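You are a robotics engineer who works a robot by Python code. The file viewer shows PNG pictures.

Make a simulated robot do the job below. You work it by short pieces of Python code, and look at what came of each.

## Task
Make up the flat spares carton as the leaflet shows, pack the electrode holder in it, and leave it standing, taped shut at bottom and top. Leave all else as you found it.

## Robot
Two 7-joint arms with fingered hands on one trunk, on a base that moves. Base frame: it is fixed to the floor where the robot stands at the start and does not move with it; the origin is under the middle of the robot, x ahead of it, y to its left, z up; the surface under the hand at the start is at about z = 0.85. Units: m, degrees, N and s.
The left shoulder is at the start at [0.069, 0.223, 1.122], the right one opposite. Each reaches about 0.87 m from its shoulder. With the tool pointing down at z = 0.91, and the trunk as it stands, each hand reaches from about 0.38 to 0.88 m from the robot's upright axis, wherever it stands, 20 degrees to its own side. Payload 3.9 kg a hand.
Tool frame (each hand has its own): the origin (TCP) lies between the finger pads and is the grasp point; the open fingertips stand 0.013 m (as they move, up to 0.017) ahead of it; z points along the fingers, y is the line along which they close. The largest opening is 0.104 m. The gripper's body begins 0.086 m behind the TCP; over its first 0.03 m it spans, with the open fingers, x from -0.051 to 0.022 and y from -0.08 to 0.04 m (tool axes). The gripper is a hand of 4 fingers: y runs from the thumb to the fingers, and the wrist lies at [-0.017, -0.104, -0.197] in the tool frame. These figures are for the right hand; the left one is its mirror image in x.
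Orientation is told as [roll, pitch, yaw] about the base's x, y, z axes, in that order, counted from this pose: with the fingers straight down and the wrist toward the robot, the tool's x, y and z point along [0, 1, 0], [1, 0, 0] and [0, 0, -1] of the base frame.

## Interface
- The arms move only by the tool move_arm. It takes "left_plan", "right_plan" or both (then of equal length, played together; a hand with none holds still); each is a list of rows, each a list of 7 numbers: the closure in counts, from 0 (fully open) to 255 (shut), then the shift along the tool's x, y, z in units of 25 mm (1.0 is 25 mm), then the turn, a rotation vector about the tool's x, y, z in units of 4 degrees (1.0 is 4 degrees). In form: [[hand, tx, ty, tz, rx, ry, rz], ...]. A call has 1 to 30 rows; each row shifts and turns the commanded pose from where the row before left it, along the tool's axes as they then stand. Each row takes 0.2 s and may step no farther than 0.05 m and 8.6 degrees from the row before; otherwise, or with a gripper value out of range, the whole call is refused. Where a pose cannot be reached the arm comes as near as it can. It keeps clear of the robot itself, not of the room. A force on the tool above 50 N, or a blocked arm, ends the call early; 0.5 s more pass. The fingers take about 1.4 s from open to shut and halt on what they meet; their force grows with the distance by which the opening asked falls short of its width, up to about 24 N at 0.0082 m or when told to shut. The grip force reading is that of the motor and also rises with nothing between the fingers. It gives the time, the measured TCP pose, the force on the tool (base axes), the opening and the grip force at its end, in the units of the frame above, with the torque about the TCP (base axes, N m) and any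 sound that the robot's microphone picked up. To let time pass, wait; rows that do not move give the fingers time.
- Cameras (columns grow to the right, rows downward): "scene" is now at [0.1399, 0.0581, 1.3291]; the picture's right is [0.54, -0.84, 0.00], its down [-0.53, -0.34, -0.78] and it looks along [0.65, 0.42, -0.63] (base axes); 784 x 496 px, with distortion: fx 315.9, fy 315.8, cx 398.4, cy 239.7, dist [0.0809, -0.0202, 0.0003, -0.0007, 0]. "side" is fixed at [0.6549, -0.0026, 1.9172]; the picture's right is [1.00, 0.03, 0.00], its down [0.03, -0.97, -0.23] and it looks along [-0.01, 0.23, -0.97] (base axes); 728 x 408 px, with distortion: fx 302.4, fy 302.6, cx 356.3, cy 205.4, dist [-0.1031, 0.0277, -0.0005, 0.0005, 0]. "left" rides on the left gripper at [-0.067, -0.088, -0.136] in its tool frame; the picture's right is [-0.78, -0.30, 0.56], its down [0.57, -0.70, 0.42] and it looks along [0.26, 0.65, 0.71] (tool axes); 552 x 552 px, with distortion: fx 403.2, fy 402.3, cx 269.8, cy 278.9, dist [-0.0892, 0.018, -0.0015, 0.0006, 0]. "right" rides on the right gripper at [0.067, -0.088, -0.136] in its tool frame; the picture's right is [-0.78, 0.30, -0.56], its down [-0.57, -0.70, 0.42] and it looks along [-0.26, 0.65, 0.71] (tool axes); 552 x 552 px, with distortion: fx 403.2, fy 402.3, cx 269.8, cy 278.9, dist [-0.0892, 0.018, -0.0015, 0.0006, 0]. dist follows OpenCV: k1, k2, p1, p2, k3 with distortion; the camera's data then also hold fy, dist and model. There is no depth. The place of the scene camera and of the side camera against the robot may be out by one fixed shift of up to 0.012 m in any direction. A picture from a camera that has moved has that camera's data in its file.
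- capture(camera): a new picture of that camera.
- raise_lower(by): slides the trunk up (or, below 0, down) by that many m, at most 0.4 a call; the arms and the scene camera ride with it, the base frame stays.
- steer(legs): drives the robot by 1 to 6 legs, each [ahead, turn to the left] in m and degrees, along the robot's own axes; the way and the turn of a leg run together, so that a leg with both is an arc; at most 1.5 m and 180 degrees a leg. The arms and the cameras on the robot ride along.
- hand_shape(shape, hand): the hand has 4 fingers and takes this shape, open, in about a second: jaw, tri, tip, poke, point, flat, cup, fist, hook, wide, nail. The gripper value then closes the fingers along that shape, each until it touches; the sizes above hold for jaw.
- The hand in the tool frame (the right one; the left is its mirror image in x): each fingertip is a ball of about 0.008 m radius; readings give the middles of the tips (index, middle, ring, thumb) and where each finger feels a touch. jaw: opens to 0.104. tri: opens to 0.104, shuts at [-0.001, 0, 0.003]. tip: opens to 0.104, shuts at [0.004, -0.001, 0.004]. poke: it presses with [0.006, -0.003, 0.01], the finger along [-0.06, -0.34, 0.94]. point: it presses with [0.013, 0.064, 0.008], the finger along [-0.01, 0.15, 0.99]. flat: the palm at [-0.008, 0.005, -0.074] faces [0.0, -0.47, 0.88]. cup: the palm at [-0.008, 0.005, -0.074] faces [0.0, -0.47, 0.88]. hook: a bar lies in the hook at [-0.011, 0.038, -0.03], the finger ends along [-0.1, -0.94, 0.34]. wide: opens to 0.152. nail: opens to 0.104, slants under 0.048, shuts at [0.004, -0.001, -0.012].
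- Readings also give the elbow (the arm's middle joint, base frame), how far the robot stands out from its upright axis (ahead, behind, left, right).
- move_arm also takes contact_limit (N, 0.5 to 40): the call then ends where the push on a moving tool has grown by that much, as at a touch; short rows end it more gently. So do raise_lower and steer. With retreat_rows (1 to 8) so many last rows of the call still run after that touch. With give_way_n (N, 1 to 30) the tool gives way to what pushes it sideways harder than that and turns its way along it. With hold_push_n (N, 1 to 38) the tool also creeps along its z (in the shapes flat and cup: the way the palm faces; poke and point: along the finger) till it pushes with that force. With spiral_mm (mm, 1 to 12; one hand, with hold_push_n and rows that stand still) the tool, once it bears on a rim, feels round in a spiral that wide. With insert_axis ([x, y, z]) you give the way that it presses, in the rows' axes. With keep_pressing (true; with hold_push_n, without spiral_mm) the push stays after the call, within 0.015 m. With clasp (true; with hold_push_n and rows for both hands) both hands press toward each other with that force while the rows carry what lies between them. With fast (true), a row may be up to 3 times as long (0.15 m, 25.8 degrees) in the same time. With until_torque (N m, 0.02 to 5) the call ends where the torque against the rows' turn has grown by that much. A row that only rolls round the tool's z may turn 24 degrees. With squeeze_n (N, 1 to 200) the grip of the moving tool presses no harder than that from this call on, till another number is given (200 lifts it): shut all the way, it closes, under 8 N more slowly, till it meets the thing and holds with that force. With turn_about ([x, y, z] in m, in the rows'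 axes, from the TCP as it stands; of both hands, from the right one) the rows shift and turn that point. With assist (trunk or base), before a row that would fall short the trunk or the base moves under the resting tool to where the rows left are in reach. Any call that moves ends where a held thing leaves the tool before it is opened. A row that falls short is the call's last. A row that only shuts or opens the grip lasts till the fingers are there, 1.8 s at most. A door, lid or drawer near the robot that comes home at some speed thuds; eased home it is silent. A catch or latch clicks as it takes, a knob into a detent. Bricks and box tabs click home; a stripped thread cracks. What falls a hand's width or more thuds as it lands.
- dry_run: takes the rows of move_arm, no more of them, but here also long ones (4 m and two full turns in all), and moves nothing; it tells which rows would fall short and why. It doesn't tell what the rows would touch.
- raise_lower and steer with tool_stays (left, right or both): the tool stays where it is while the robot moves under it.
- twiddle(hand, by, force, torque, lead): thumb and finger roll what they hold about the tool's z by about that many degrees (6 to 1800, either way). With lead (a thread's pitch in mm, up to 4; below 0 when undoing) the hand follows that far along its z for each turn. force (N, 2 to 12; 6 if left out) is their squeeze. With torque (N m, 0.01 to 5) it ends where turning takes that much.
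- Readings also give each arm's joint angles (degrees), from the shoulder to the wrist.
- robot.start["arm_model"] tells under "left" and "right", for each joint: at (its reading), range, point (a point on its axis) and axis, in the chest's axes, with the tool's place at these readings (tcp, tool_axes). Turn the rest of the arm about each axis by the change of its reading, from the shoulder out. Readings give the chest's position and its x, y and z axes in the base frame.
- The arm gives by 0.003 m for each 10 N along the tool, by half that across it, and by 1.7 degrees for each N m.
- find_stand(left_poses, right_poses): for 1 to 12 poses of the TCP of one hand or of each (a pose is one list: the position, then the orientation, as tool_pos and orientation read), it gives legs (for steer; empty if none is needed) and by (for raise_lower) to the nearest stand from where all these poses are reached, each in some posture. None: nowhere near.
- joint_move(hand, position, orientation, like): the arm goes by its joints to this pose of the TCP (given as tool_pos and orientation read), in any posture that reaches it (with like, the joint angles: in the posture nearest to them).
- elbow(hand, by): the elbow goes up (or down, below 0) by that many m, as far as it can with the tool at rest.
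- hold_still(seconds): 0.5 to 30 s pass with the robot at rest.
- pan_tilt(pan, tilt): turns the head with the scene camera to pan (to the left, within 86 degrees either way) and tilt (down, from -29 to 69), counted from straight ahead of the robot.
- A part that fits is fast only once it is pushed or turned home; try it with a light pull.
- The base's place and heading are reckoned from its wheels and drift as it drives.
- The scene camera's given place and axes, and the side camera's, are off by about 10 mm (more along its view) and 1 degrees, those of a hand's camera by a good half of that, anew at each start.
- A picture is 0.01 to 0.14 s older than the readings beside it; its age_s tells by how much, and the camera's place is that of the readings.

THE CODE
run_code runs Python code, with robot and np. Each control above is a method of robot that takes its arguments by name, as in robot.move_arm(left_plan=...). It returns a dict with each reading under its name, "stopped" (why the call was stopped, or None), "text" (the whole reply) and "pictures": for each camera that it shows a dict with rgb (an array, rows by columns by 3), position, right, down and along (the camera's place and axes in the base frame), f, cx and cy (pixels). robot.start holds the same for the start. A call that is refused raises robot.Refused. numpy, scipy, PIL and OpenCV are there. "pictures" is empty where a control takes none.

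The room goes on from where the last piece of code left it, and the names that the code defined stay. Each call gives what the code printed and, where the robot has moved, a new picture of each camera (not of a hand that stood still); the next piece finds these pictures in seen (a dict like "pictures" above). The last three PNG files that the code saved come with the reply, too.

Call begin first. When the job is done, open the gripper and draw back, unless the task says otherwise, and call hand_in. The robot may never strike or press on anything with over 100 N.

Request:
begin()

```text
The code runs in /workdir/runs/start0.
time_s: 0.0
left_tool_pos: [0.3897, 0.4631, 1.0269]
left_orientation: [0.0, 0.0, 0.0]
left_wrist_force: [0.5, 0.7, -1.0]
left_torque: [0.02, -0.03, -0.01]
left_finger_gap: 0.104
left_gripper_force: 0.0
left_shape: jaw
left_fingertips: [[-0.0123, 0.0594, 0.0024], [0.0102, 0.0604, 0.0037], [0.0353, 0.0599, 0.0002], [0.0004, -0.0601, 0.0005]]
left_joint angles: [-3.7, 48.0, 45.4, 134.6, 65.7, -108.4, 10.4]
left_elbow: [0.0716, 0.4541, 0.9434]
right_tool_pos: [0.5052, 0.0157, 1.0721]
right_orientation: [-0.1, 0.0, 0.0]
right_wrist_force: [0.1, -0.7, 0.6]
right_torque: [0.03, -0.01, 0.0]
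right_finger_gap: 0.1036
right_gripper_force: 0.0
right_shape: jaw
right_fingertips: [[0.0123, 0.0583, 0.0034], [-0.0111, 0.06, 0.0037], [-0.0352, 0.0596, 0.001], [0.0004, -0.06, 0.0011]]
right_joint angles: [92.4, 49.1, -57.8, 103.9, -110.5, 94.7, -108.9]
right_elbow: [0.3461, -0.3329, 1.2061]
trunk travel left (down, up): [-0.575, 0.365]
robot x, y, heading: [-0.0031, 0.0009, -0.1]
stands out: [0.582, 0.235, 0.526, 0.401]
chest position: [-0.0002, 0.0007, 1.1226]
chest axes: [[1.0, 0.0, -0.0001], [0.0, 1.0, -0.0001], [0.0001, 0.0001, 1.0]]
head pan, tilt: [32.9, 38.9]
at 0 s; pictures: scene, right, left, side
```

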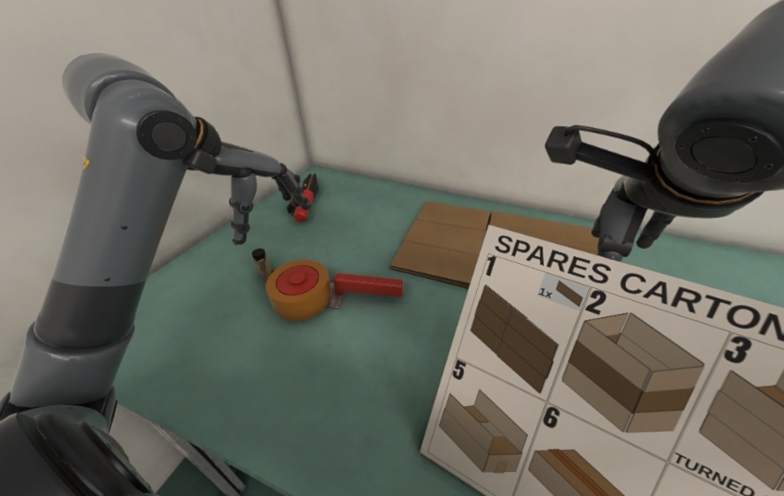

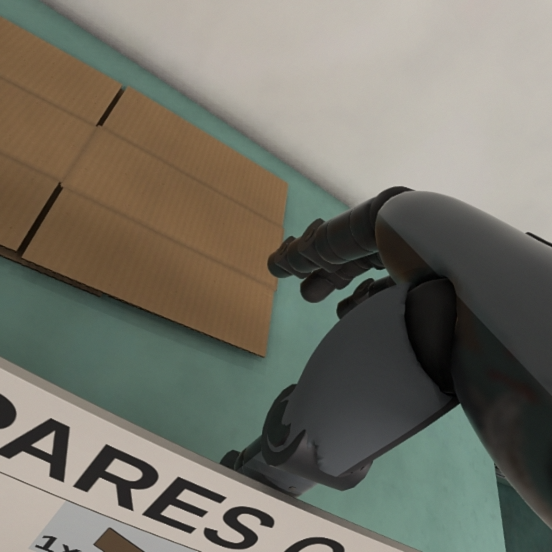

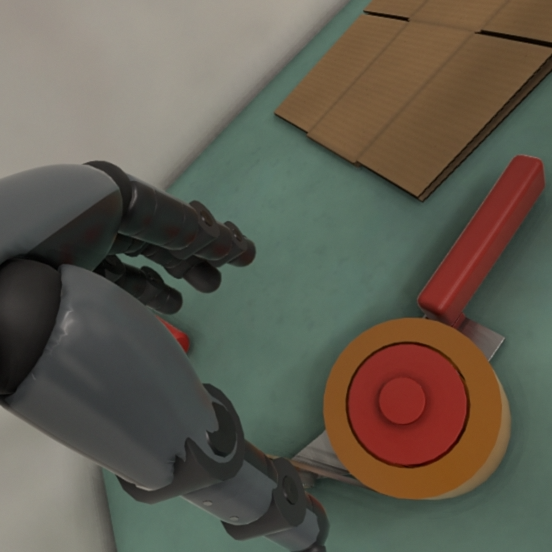

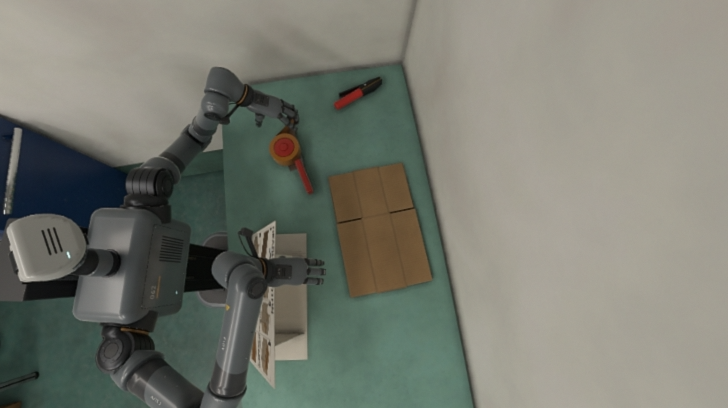

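```python
import numpy as np, cv2
from PIL import Image
print(robot.start.keys())
print(robot.start["arm_model"])
r=robot.pan_tilt(pan=-15,tilt=55)
print(r['text'])
p=robot.capture(camera='scene')
print(p.keys(), p['pictures']['scene'].keys())
im=p['pictures']['scene']['rgb']
Image.fromarray(im).resize((1568,992),Image.LANCZOS).save('a.png')
```

```text
dict_keys(['stopped', 'text', 'time_s', 'left_tool_pos', 'left_orientation', 'left_wrist_force', 'left_torque', 'left_finger_gap', 'left_gripper_force', 'left_shape', 'left_fingertips', 'left_joint angles', 'left_elbow', 'right_tool_pos', 'right_orientation', 'right_wrist_force', 'right_torque', 'right_finger_gap', 'right_gripper_force', 'right_shape', 'right_fingertips', 'right_joint angles', 'right_elbow', 'trunk travel left (down, up)', 'robot x, y, heading', 'stands out', 'chest position', 'chest axes', 'head pan, tilt', 'pictures', 'arm_model'])
{'left': {'at': [-3.73, 47.96, 45.4, 134.57, 65.71, -108.41, 10.4], 'range': [[-66.0, 170.0], [-23.0, 147.0], [-147.0, 147.0], [2.0, 144.0], [-164.0, 164.0], [-115.0, 115.0], [-172.0, 172.0]], 'point': [[0.0698, 0.1534, 0.0001], [0.0685, 0.2229, 0.0001], [0.0637, 0.2873, -0.0578], [0.0739, 0.4521, -0.1785], [0.1484, 0.4594, -0.0938], [0.286, 0.4802, 0.1015], [0.3191, 0.4802, 0.0576]], 'axis': [[0.0, -0.9553, -0.2956], [0.9979, 0.0192, -0.062], [0.0558, -0.7422, 0.6679], [0.6872, -0.4567, -0.565], [-0.5552, 0.1714, -0.8139], [-0.1443, -0.9835, -0.1087], [-0.6019, 0.0001, 0.7986]], 'slides': [False, False, False, False, False, False, False], 'tcp': [0.3905, 0.4634, -0.0951], 'tool_axes': [[0.0002, 1.0, 0.0001], [1.0, -0.0002, 0.0001], [0.0001, 0.0001, -1.0]]}, 'right': {'at': [92.45, 49.08, -57.78, 103.87, -110.48, 94.72, -108.9], 'range': [[-66.0, 170.0], [-23.0, 147.0], [-147.0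, 147.0], [2.0, 144.0], [-164.0, 164.0], [-115.0, 115.0], [-172.0, 172.0]], 'point': [[0.0698, -0.1537, 0.0001], [0.0904, -0.2169, 0.0205], [0.1639, -0.2597, 0.0371], [0.3483, -0.3344, 0.0851], [0.3985, -0.2398, 0.1212], [0.4002, -0.0013, 0.1464], [0.4334, -0.0013, 0.1025]], 'axis': [[0.0, -0.9554, 0.2954], [0.0428, -0.2951, -0.9545], [0.8483, -0.494, 0.1908], [-0.3176, -0.1863, 0.9297], [0.2081, 0.9429, 0.2601], [-0.7555, 0.3238, -0.5695], [0.602, 0.0002, -0.7985]], 'slides': [False, False, False, False, False, False, False], 'tcp': [0.5047, 0.0155, -0.0501], 'tool_axes': [[-0.0002, 1.0, 0.0], [1.0, 0.0002, 0.0002], [0.0002, 0.0, -1.0]]}}
time_s: 1.6
left_tool_pos: [0.3896, 0.4631, 1.0269]
left_orientation: [0.0, 0.0, 0.0]
left_wrist_force: [0.6, -1.0, 0.0]
left_torque: [0.02, 0.0, -0.02]
left_finger_gap: 0.104
left_gripper_force: 0.0
left_shape: jaw
left_fingertips: [[-0.0123, 0.0594, 0.0024], [0.0102, 0.0604, 0.0037], [0.0353, 0.0599, 0.0002], [0.0004, -0.0601, 0.0005]]
left_joint angles: [-3.7, 48.0, 45.4, 134.6, 65.7, -108.4, 10.4]
left_elbow: [0.0716, 0.4541, 0.9434]
right_tool_pos: [0.5052, 0.0157, 1.0722]
right_orientation: [-0.1, 0.0, 0.0]
right_wrist_force: [0.2, 0.1, 0.1]
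right_torque: [0.03, 0.05, 0.0]
right_finger_gap: 0.1036
right_gripper_force: 0.0
right_shape: jaw
right_fingertips: [[0.0123, 0.0583, 0.0034], [-0.0111, 0.06, 0.0037], [-0.0352, 0.0596, 0.001], [0.0004, -0.06, 0.0011]]
right_joint angles: [92.4, 49.1, -57.8, 103.9, -110.5, 94.7, -108.9]
right_elbow: [0.3461, -0.3329, 1.2061]
trunk travel left (down, up): [-0.575, 0.365]
robot x, y, heading: [-0.0031, 0.0009, -0.1]
stands out: [0.582, 0.235, 0.526, 0.401]
chest position: [-0.0002, 0.0006, 1.1226]
chest axes: [[1.0, 0.0, -0.0001], [0.0, 1.0, -0.0001], [0.0001, 0.0001, 1.0]]
head pan, tilt: [-14.9, 55.1]
dict_keys(['stopped', 'text', 'taken', 'pictures']) dict_keys(['position', 'right', 'down', 'along', 'f', 'cx', 'cy', 'fy', 'dist', 'model', 'age_s', 'rgb'])
at 2 s; pictures: scene, side, a.png
```

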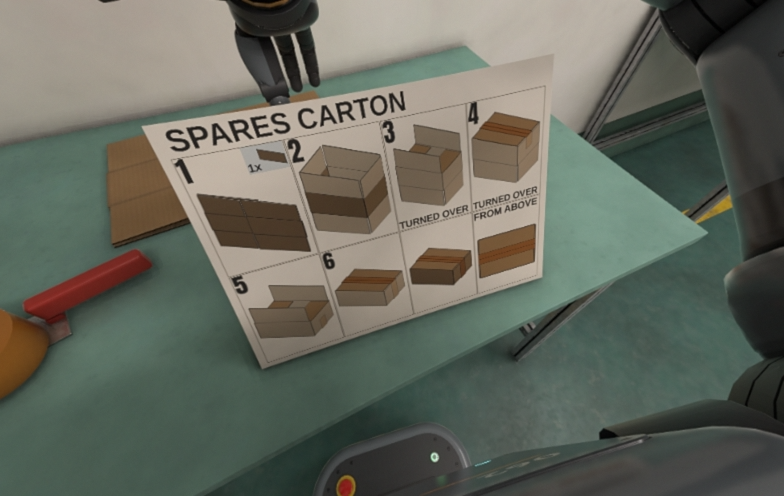

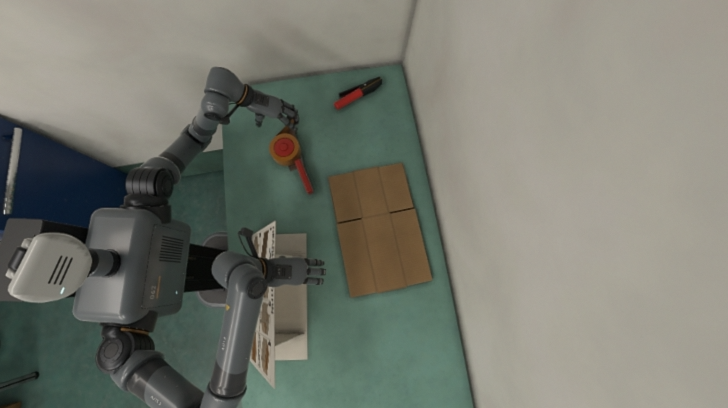

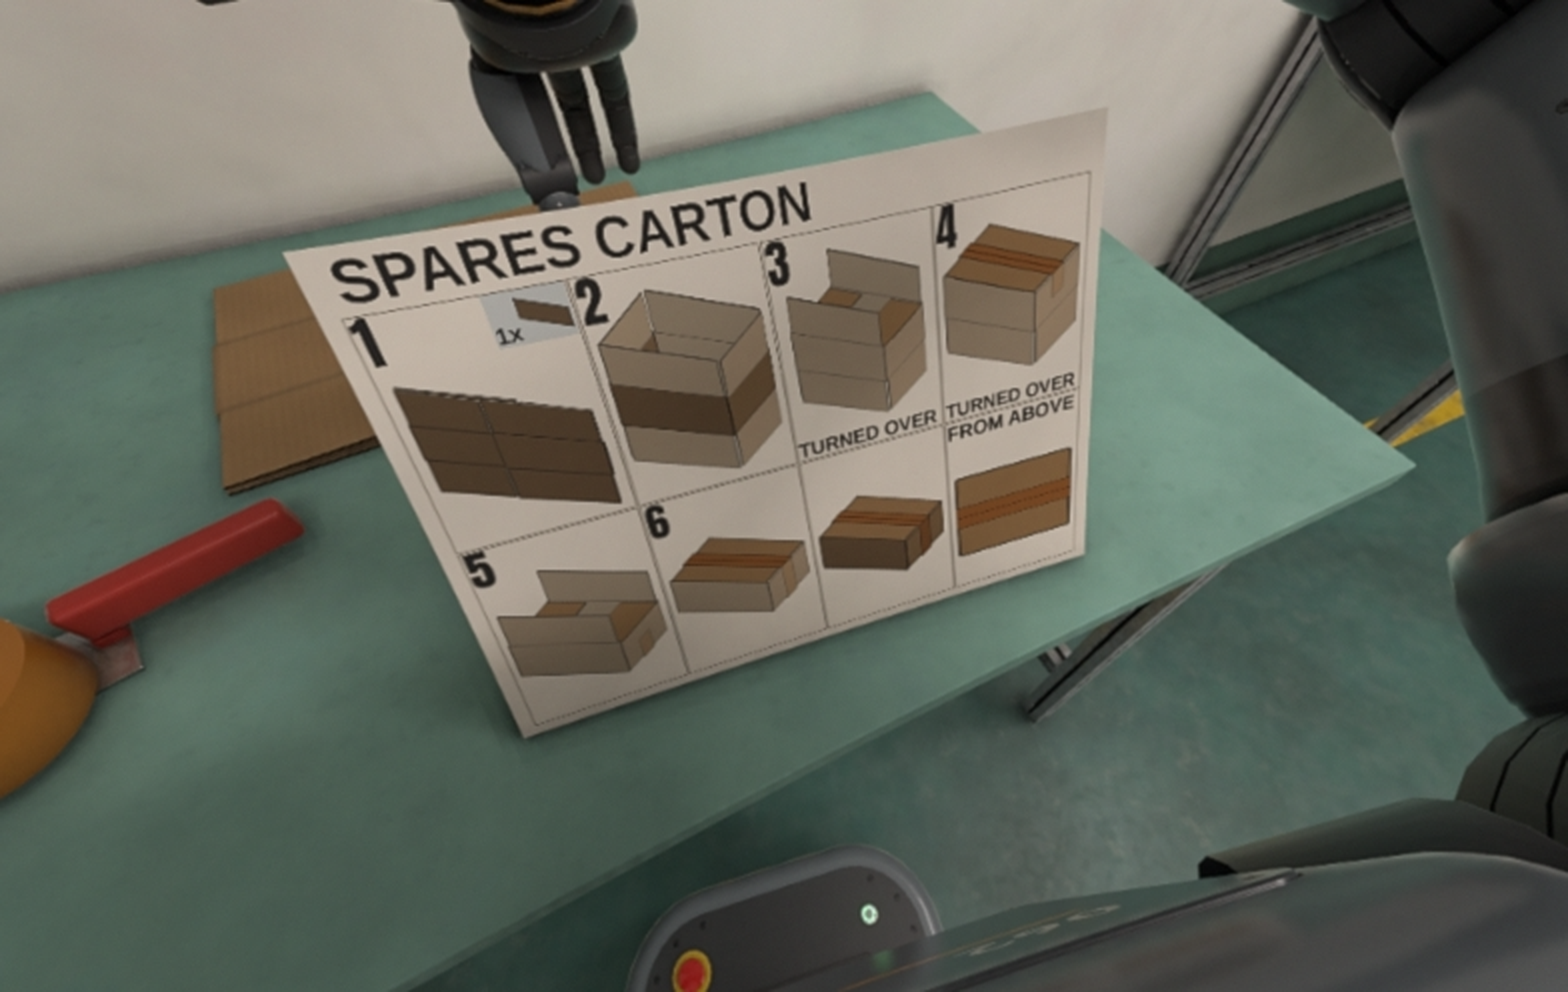

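```python
from scipy.spatial.transform import Rotation as Rot
def K(c): return np.array([[c['f'],0,c['cx']],[0,c.get('fy',c['f']),c['cy']],[0,0,1.]])
def Rc(c): return np.array([c['right'],c['down'],c['along']],float)
def ray(c,uv):
    uv=np.array(uv,float).reshape(-1,1,2)
    n=cv2.undistortPointsIter(uv,K(c),np.array(c.get('dist',[0]*5),float),None,None,(3,100,1e-9)).reshape(-1,2)
    d=np.c_[n,np.ones(len(n))]@Rc(c)
    return d/np.linalg.norm(d,axis=1)[:,None]
def onz(c,uv,z):
    d=ray(c,uv);o=np.array(c['position'])
    return o+d*((z-o[2])/d[:,2])[:,None]
def proj(c,P):
    P=(np.array(P,float).reshape(-1,3)-np.array(c['position']))@Rc(c).T
    return cv2.projectPoints(P,np.zeros(3),np.zeros(3),K(c),np.array(c.get('dist',[0]*5),float))[0].reshape(-1,2)
def tri(obs):
    A=np.zeros((3,3));b=np.zeros(3)
    for c,uv in obs:
        d=ray(c,uv)[0];M=np.eye(3)-np.outer(d,d);A+=M;b+=M@np.array(c['position'])
    X=np.linalg.solve(A,b)
    return X,[np.round(proj(c,X)[0]-uv,1) for c,uv in obs]
def cap(n): return robot.capture(camera=n)['pictures'][n]
def crop(c,box,s,name,grid=True):
    im=c['rgb'] if isinstance(c,dict) else c
    x0,y0,x1,y1=box
    o=cv2.resize(np.ascontiguousarray(im[y0:y1,x0:x1]),None,fx=s,fy=s,interpolation=cv2.INTER_CUBIC)
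    if grid:
        st=10 if (x1-x0)<130 else (20 if (x1-x0)<300 else 50)
        for x in range((x0//st+1)*st,x1,st):
            X=int((x-x0+.5)*s);cv2.line(o,(X,0),(X,8),(255,255,0),1);cv2.putText(o,str(x),(X-12,20),0,.4,(255,255,0),1)
        for y in range((y0//st+1)*st,y1,st):
            Y=int((y-y0+.5)*s);cv2.line(o,(0,Y),(8,Y),(255,255,0),1);cv2.putText(o,str(y),(10,Y+4),0,.4,(255,255,0),1)
    Image.fromarray(o).save(name)
np.set_printoptions(precision=4,suppress=True,linewidth=160)
sc=cap('scene')
acc=np.mean([cap('scene')['rgb'].astype(float) for i in range(4)],0).astype(np.uint8)
src=np.float32([[142,126],[554,54],[543,277],[263,369]])
H=cv2.getPerspectiveTransform(src,np.float32([[0,0],[1600,0],[1600,1000],[0,1000]]))
Image.fromarray(cv2.warpPerspective(acc,H,(1600,1000),flags=cv2.INTER_CUBIC)).save('a.png')
sd=cap('side')
crop(sd,(200,40,480,400),4,'b.png')
print(onz(sd,[[330,177],[403,164],[432,280],[351,297],[285,147],[308,192],[336,106],[381,80],[402,62],[222,88],[227,230],[474,405]],0.85))
```

```text
[[ 0.5473  0.3578  0.85  ]
 [ 0.8195  0.4169  0.85  ]
 [ 0.9175 -0.0066  0.85  ]
 [ 0.6385 -0.0697  0.85  ]
 [ 0.3679  0.475   0.85  ]
 [ 0.469   0.2979  0.85  ]
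 [ 0.556   0.6566  0.85  ]
 [ 0.735   0.7835  0.85  ]
 [ 0.8232  0.8765  0.85  ]
 [ 0.0761  0.738   0.85  ]
 [ 0.1813  0.1476  0.85  ]
 [ 1.0535 -0.4131  0.85  ]]
at 2 s; pictures: a.png, b.png
```

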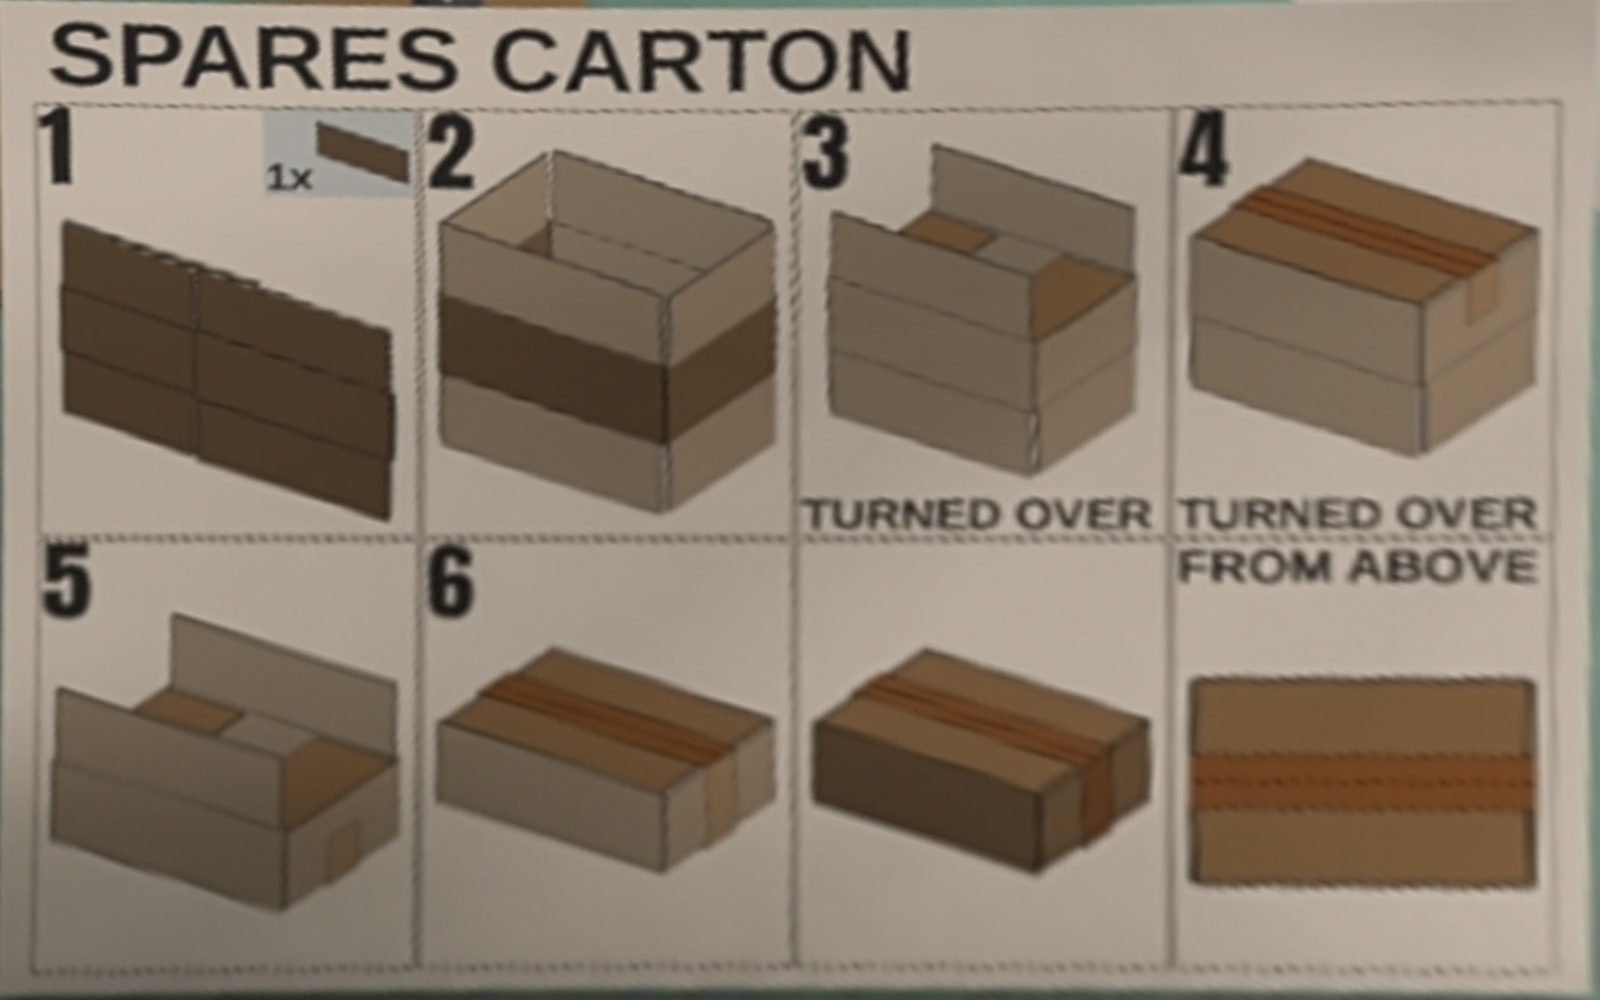

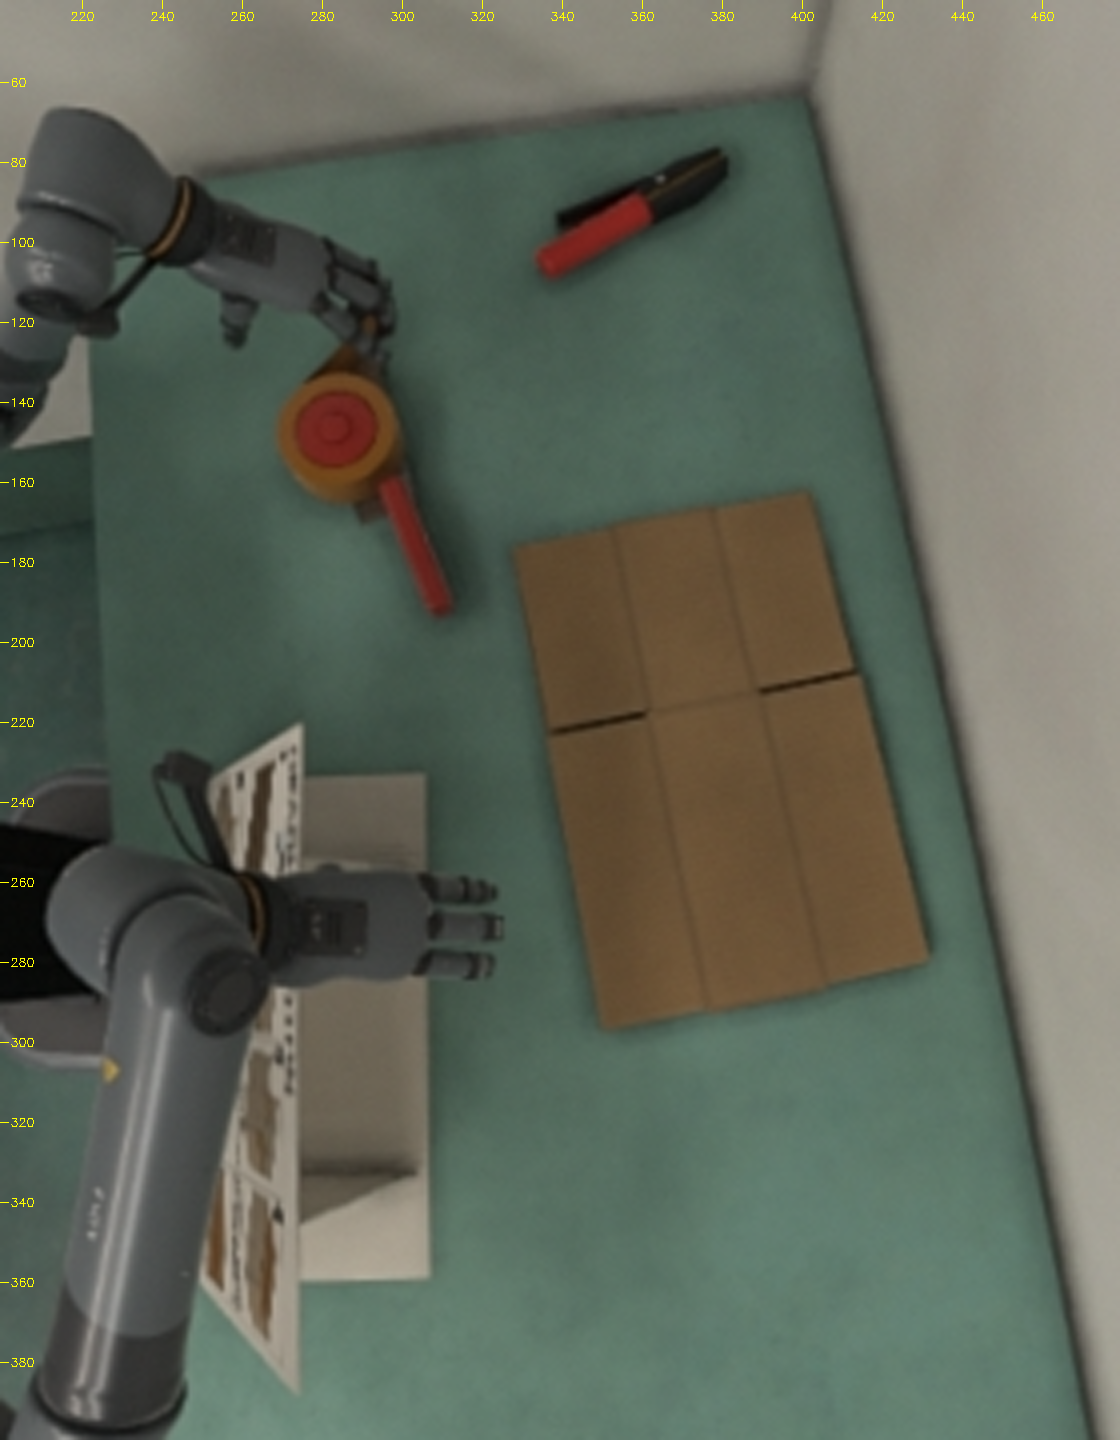

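```python
import time
R0=np.array([[0,1,0],[1,0,0],[0,0,-1.]]).T
def o2R(o): return Rot.from_euler('xyz',o,degrees=True).as_matrix()@R0
def R2o(R): return Rot.from_matrix(R@R0.T).as_euler('xyz',degrees=True)
def rx(a): return Rot.from_euler('x',a,degrees=True).as_matrix()
def ry(a): return Rot.from_euler('y',a,degrees=True).as_matrix()
def rz(a): return Rot.from_euler('z',a,degrees=True).as_matrix()
def rv(ax,a): ax=np.array(ax,float);return Rot.from_rotvec(ax/np.linalg.norm(ax)*np.radians(a)).as_matrix()
def A(*a): return np.array(a,float)
def unit(v): v=np.array(v,float);return v/np.linalg.norm(v)
ST={'r':r}
G={'left':0,'right':0}
def upd(r): ST['r']=r; return r
def pose(h): r=ST['r']; return np.array(r[h+'_tool_pos'],float),o2R(r[h+'_orientation'])
def show(r=None,hs=('left','right'),tips=False):
    r=r or ST['r']
    print('t',r['time_s'],'stopped:',r['stopped'])
    for h in hs:
        print(' ',h,r[h+'_tool_pos'],r[h+'_orientation'],'F',r[h+'_wrist_force'],'T',r[h+'_torque'],'gap',r[h+'_finger_gap'],'gf',r[h+'_gripper_force'],r[h+'_shape'],'q',r[h+'_joint angles'])
        if tips: print('    tips',r[h+'_fingertips'])
    known=('time_s','tool_pos','orientation','wrist_force','_torque','finger_gap','gripper_force','_shape','fingertips','joint angles','_elbow','trunk travel','robot x','stands out','chest ','head pan')
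    for l in r['text'].split('\n'):
        if l.strip() and not any(k in l.split(':')[0] for k in known): print('   >',l)
def interp(p0,Ra,p1,Rb,n):
    w=Rot.from_matrix(Ra.T@Rb).as_rotvec()
    return [(p0+(p1-p0)*i/n,Ra@Rot.from_rotvec(w*i/n).as_matrix()) for i in range(1,n+1)]
def nst(p0,Ra,p1,Rb,ds,da):
    return max(1,int(np.ceil(max(np.linalg.norm(p1-p0)/ds,np.degrees(Rot.from_matrix(Ra.T@Rb).magnitude())/da)-1e-6)))
def torows(p,R,poses,g):
    rows=[]
    for i,(p1,R1) in enumerate(poses):
        gi=g[i] if hasattr(g,'__len__') else g
        rows.append([float(gi)]+list(R.T@(p1-p)/0.025)+list(np.degrees(Rot.from_matrix(R.T@R1).as_rotvec())/4))
        p,R=p1,R1
    return [[float(x) for x in rw] for rw in rows]
def path(h,wps,ds=0.03,da=7):
    p,R=pose(h);out=[]
    for p1,R1 in wps:
        p1=p if p1 is None else np.array(p1,float);R1=R if R1 is None else (o2R(R1) if np.ndim(R1)==1 else R1)
        out+=interp(p,R,p1,R1,nst(p,R,p1,R1,ds,da));p,R=p1,R1
    return out
def play(L=None,Rr=None,gl=None,gr=None,**kw):
    n=max(len(L or []),len(Rr or []));pl={}
    for h,P,g in (('left',L,gl),('right',Rr,gr)):
        if P:
            P=P+[P[-1]]*(n-len(P))
            if g is None: g=G[h]
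            pl[h+'_plan']=torows(*pose(h),P,g);G[h]=g[-1] if hasattr(g,'__len__') else g
    for i in range(0,n,30):
        r=upd(robot.move_arm(**{k:v[i:i+30] for k,v in pl.items()},**kw))
        if r['stopped']: break
    return r
def go(h,p=None,R=None,g=None,ds=0.03,da=7,via=(),**kw):
    P=path(h,list(via)+[(p,R)],ds,da)
    r=play(P,None,g,None,**kw) if h=='left' else play(None,P,None,g,**kw)
    e=np.linalg.norm(pose(h)[0]-P[-1][0]);ea=np.degrees(Rot.from_matrix(pose(h)[1].T@P[-1][1]).magnitude())
    if r['stopped'] or e>0.004 or ea>2: print('!!',h,'stopped',r['stopped'],'err %.4f %.1f'%(e,ea))
    return r
def rel(h,d,**kw): return go(h,pose(h)[0]+np.array(d,float),None,**kw)
def grip(h,g,n=1,**kw):
    G[h]=g; return upd(robot.move_arm(**{h+'_plan':[[g,0,0,0,0,0,0]]*n},**kw))
def dry(h,wps):
    P=[(np.array(p,float),o2R(R) if np.ndim(R)==1 else R) for p,R in wps]
    return robot.dry_run(**{h+'_plan':torows(*pose(h),P,G[h])})['text']
def head(p,t): return upd(robot.pan_tilt(pan=p,tilt=t))
rel('left',[0.0,0.05,0.08])
head(50,52);show()
c=cap('scene');crop(c,(250,100,560,330),4,'a.png')
c2=cap('left');crop(c2,(200,150,552,552),3,'b.png')
```

```text
t 4.5 stopped: None
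  left [0.3903, 0.5142, 1.1066] [0.0, 0.0, 0.0] F [0.4, -0.1, -0.4] T [0.0, 0.03, 0.01] gap 0.104 gf 0.1 jaw q [-9.4, 68.1, 55.2, 120.2, 82.2, -103.1, 10.4]
  right [0.5054, 0.0159, 1.072] [-0.1, 0.0, 0.0] F [-0.3, -0.7, -0.2] T [0.01, -0.03, -0.02] gap 0.1036 gf 0.0 jaw q [92.4, 49.0, -57.9, 103.9, -110.6, 94.7, -108.9]
at 5 s; pictures: scene, left, side, a.png, b.png
```

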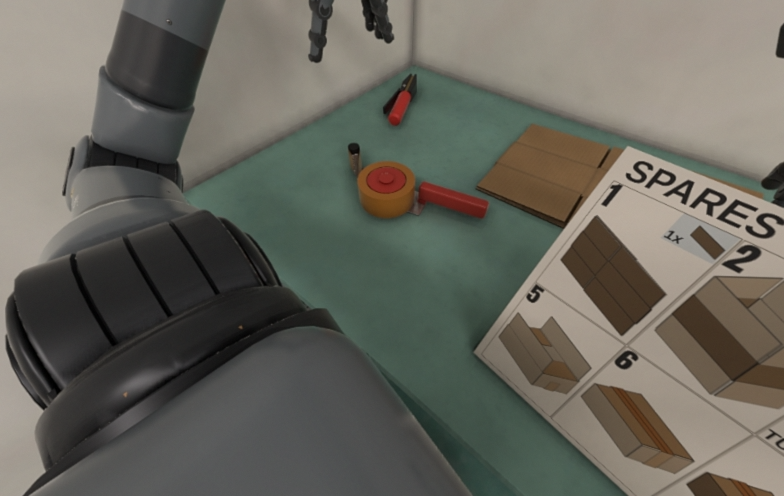

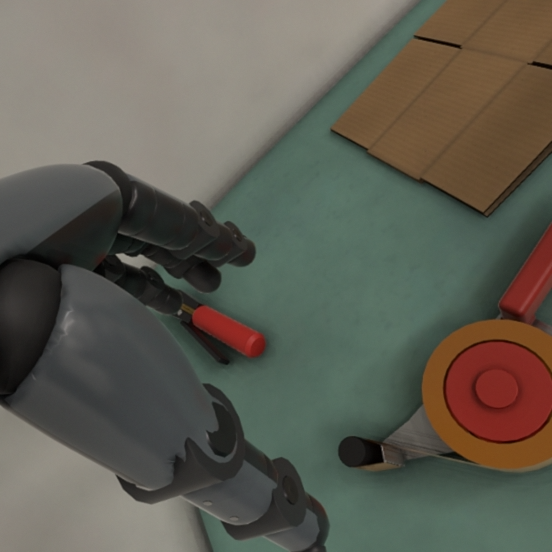

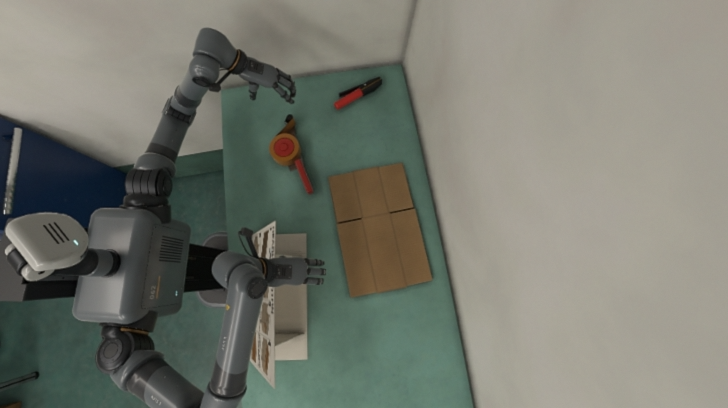

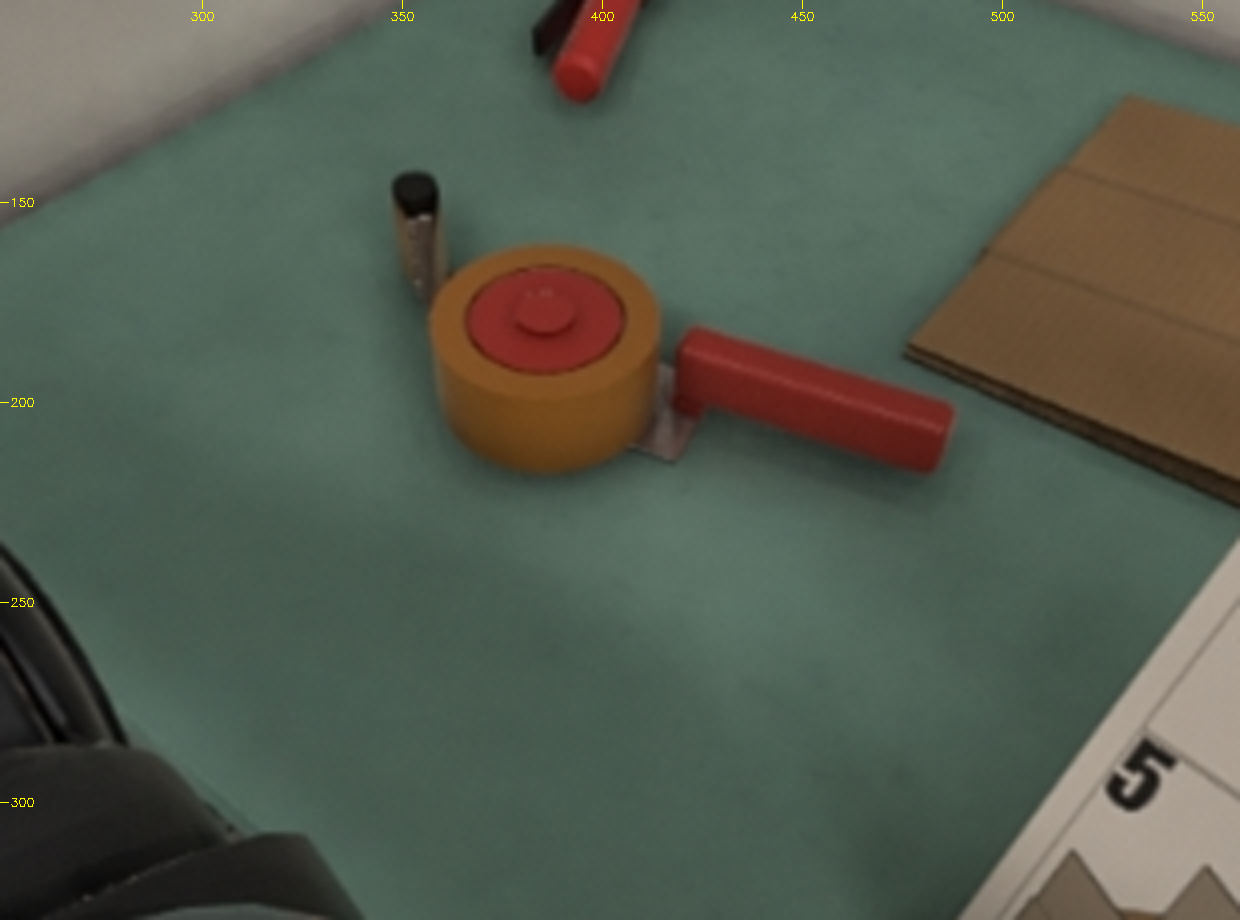

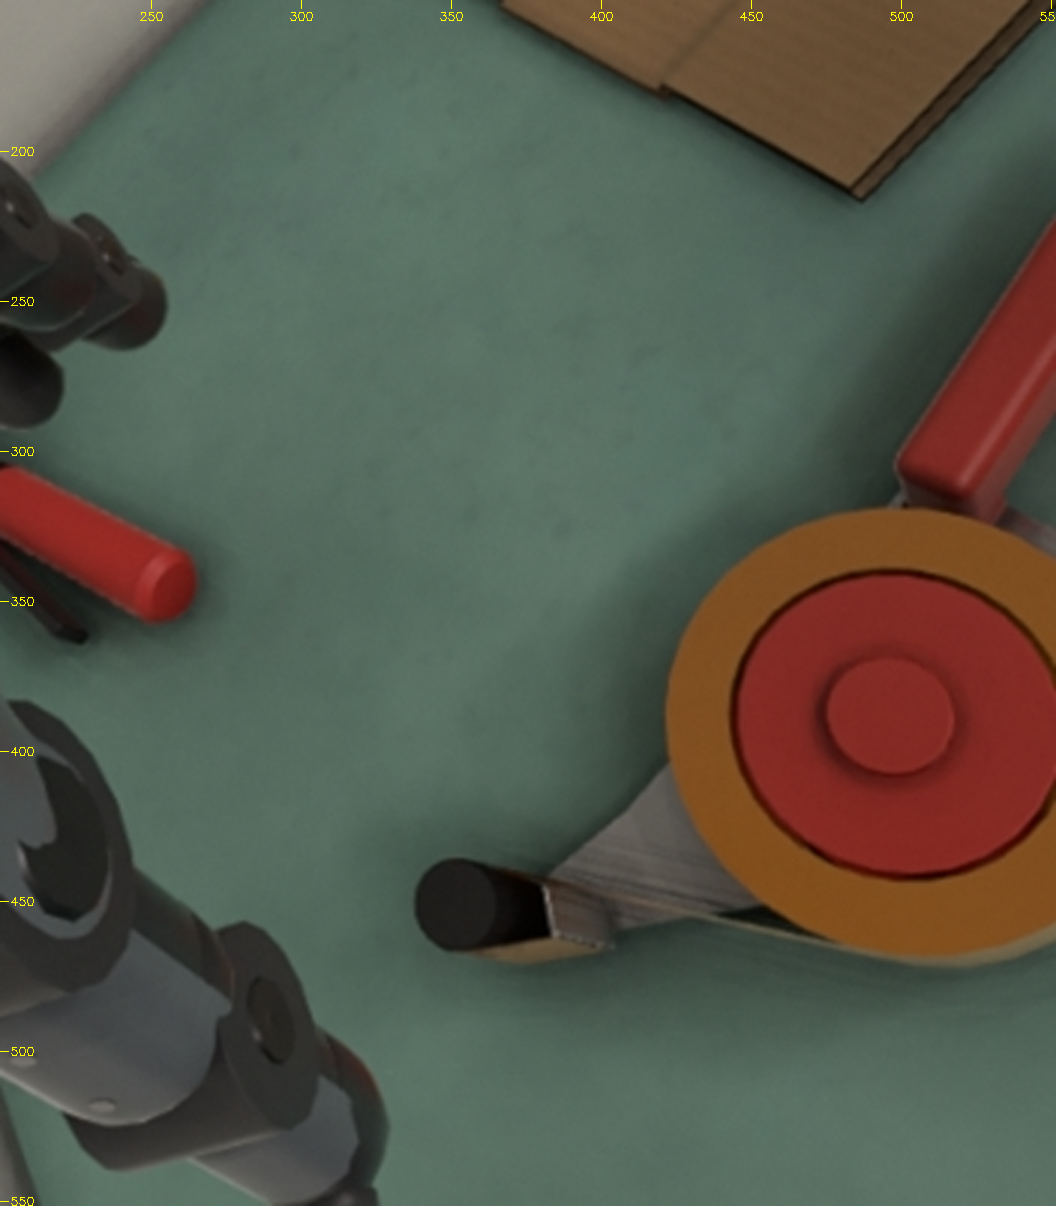

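```python
V={}
V['l1']=c2; V['s1']=c; V['l0']=robot.start['pictures']['left']; V['s0']=robot.start['pictures']['scene']; V['r0']=robot.start['pictures']['right']; V['sd']=sd
go('left',[0.385,0.615,1.0],[0,0,0]);show(hs=['left']);print(ST['r']['left_elbow'])
c=cap('left');V['l2']=c
crop(c,(330,250,552,552),4,'a.png')
go('left',[0.385,0.58,0.99],[0,0,20]);show(hs=['left']);print(ST['r']['left_elbow'])
c=cap('left');V['l3']=c
crop(c,(330,250,552,552),4,'b.png')
```

```text
t 6.0 stopped: None
  left [0.3868, 0.6147, 0.9989] [-0.1, 0.0, -0.1] F [0.1, -0.1, -0.8] T [-0.02, 0.0, -0.05] gap 0.104 gf 0.0 jaw q [-17.7, 61.1, 52.2, 107.5, 76.5, -90.6, -9.4]
   > left joints allow a turn about the tool's z of: [90.0, -200.0]
[0.0241, 0.4841, 1.006]
t 7.2 stopped: None
  left [0.3834, 0.5794, 0.9914] [-0.1, -0.1, 20.0] F [-0.3, -0.3, -0.4] T [0.01, 0.0, 0.02] gap 0.104 gf 0.1 jaw q [-22.8, 56.6, 49.3, 122.2, 61.8, -89.0, 17.0]
   > left joints allow a turn about the tool's z of: [120.0, -170.0]
[-0.0021, 0.4727, 0.9909]
at 7 s; pictures: scene, left, side, a.png, b.png
```

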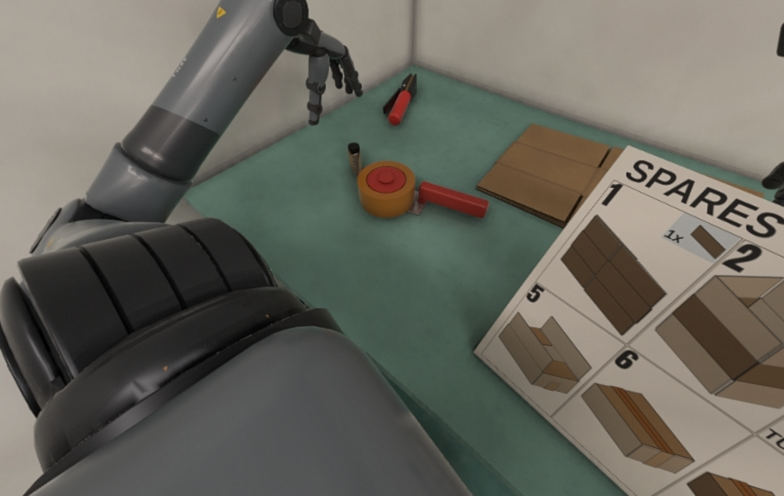

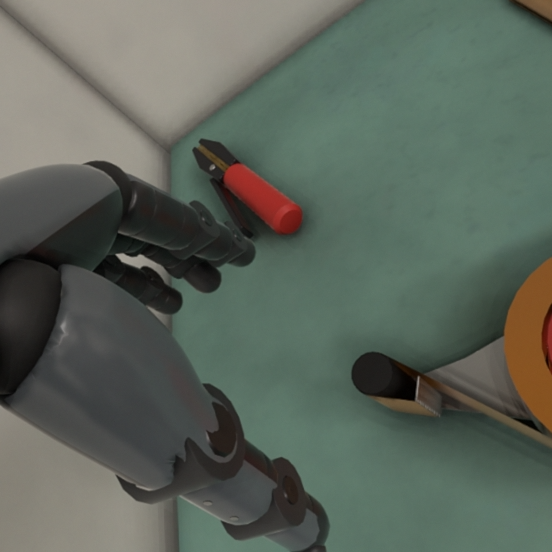

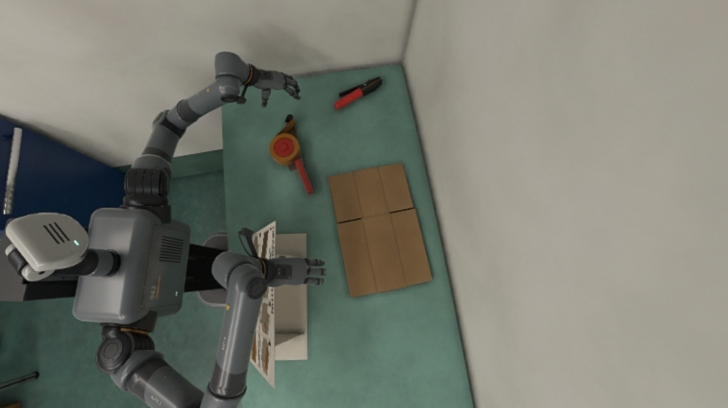

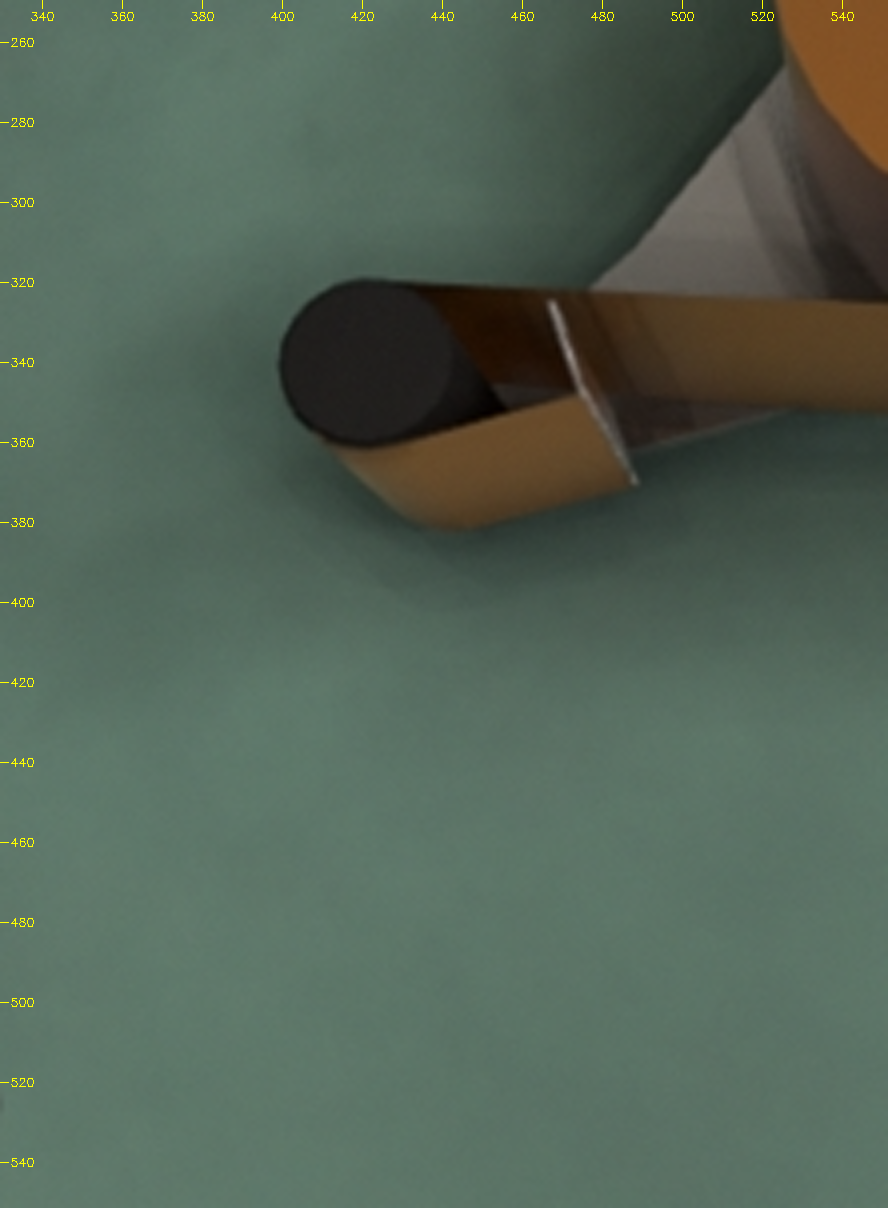

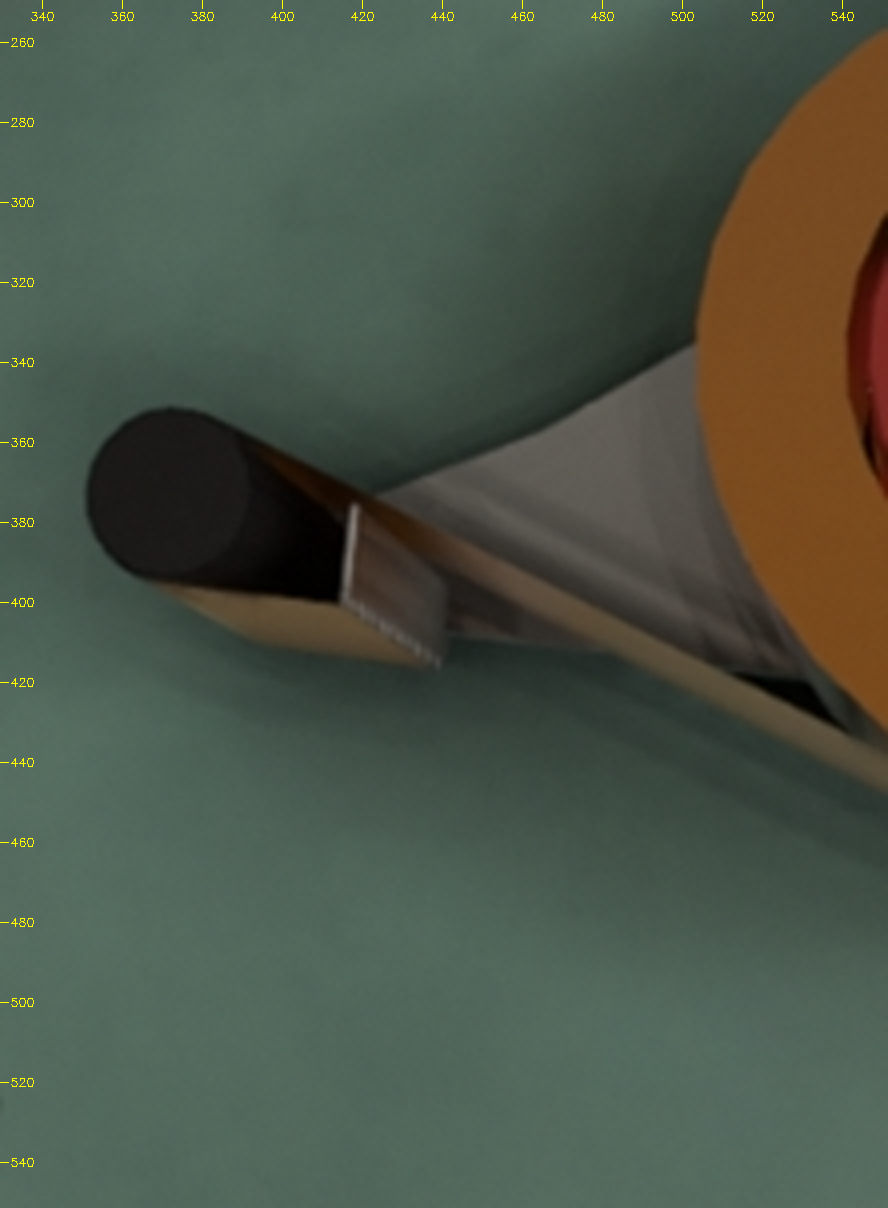

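```python
for n,o in dict(roller=[('l2',(420,340)),('l3',(371.5,373)),('l1',(352,451))],btip=[('l2',(475,348)),('l3',(415,399)),('l1',(384,460))],bbase=[('l2',(467.5,325)),('l3',(418,376)),('l1',(382,444))],bbot=[('l2',(488,370)),('l3',(439,416)),('l1',(403,464))],hub=[('l1',(496.5,388.5)),('l0',(402,401))],
  cFL=[('l1',(486,212)),('l0',(420,198))],cBL=[('l1',(331,130)),('l0',(275,114))]).items():
    print(n,*tri([(V[k],uv) for k,uv in o]))
def ortho(c,x0,x1,y0,y1,z,res=0.0005,name=None,step=0.02):
    xs=np.arange(x0,x1,res);ys=np.arange(y1,y0,-res)
    X,Y=np.meshgrid(xs,ys)
    uv=proj(c,np.c_[X.ravel(),Y.ravel(),np.full(X.size,z)]).astype(np.float32).reshape(*X.shape,2)
    o=cv2.remap(c['rgb'],uv[...,0],uv[...,1],cv2.INTER_CUBIC)
    for x in np.arange(np.ceil(x0/step)*step,x1,step):
        i=int((x-x0)/res);cv2.line(o,(i,0),(i,8),(255,255,0),1);cv2.putText(o,'%.2f'%x,(i-14,20),0,.35,(255,255,0),1)
    for y in np.arange(np.ceil(y0/step)*step,y1,step):
        i=int((y1-y)/res);cv2.line(o,(0,i),(8,i),(255,255,0),1);cv2.putText(o,'%.2f'%y,(10,i+4),0,.35,(255,255,0),1)
    if name: Image.fromarray(o).save(name)
    return o
a=ortho(V['l1'],0.28,0.52,0.28,0.62,0.905,0.0004)
b=ortho(V['l0'],0.28,0.52,0.28,0.62,0.895,0.0004)
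Image.fromarray(np.hstack([a,b])).save('a.png')
crop(V['l0'],(280,130,552,510),3,'b.png')
```

```text
roller [0.3943 0.56   0.9144] [array([ 0.1, -0. ]), array([-1.1,  0.4]), array([ 0.6, -0.5])]
btip [0.376  0.5388 0.913 ] [array([-1.9, -1.5]), array([-0.8,  0.9]), array([1.4, 0.4])]
bbase [0.3875 0.5346 0.9146] [array([-0.6, -0.5]), array([-0.6,  0.3]), array([0.7, 0. ])]
bbot [0.3759 0.5383 0.8652] [array([-0.8, -0.9]), array([-1.6, -0.5]), array([1.6, 0.7])]
hub [0.3796 0.4391 0.9261] [array([0. , 0.1]), array([-0. , -0.2])]
cFL [0.5377 0.3462 0.8752] [array([-0.4,  1.3]), array([ 0.4, -1.4])]
cBL [0.8125 0.4062 0.8668] [array([-0.1,  0.4]), array([ 0.1, -0.4])]
at 7 s; pictures: a.png, b.png
```

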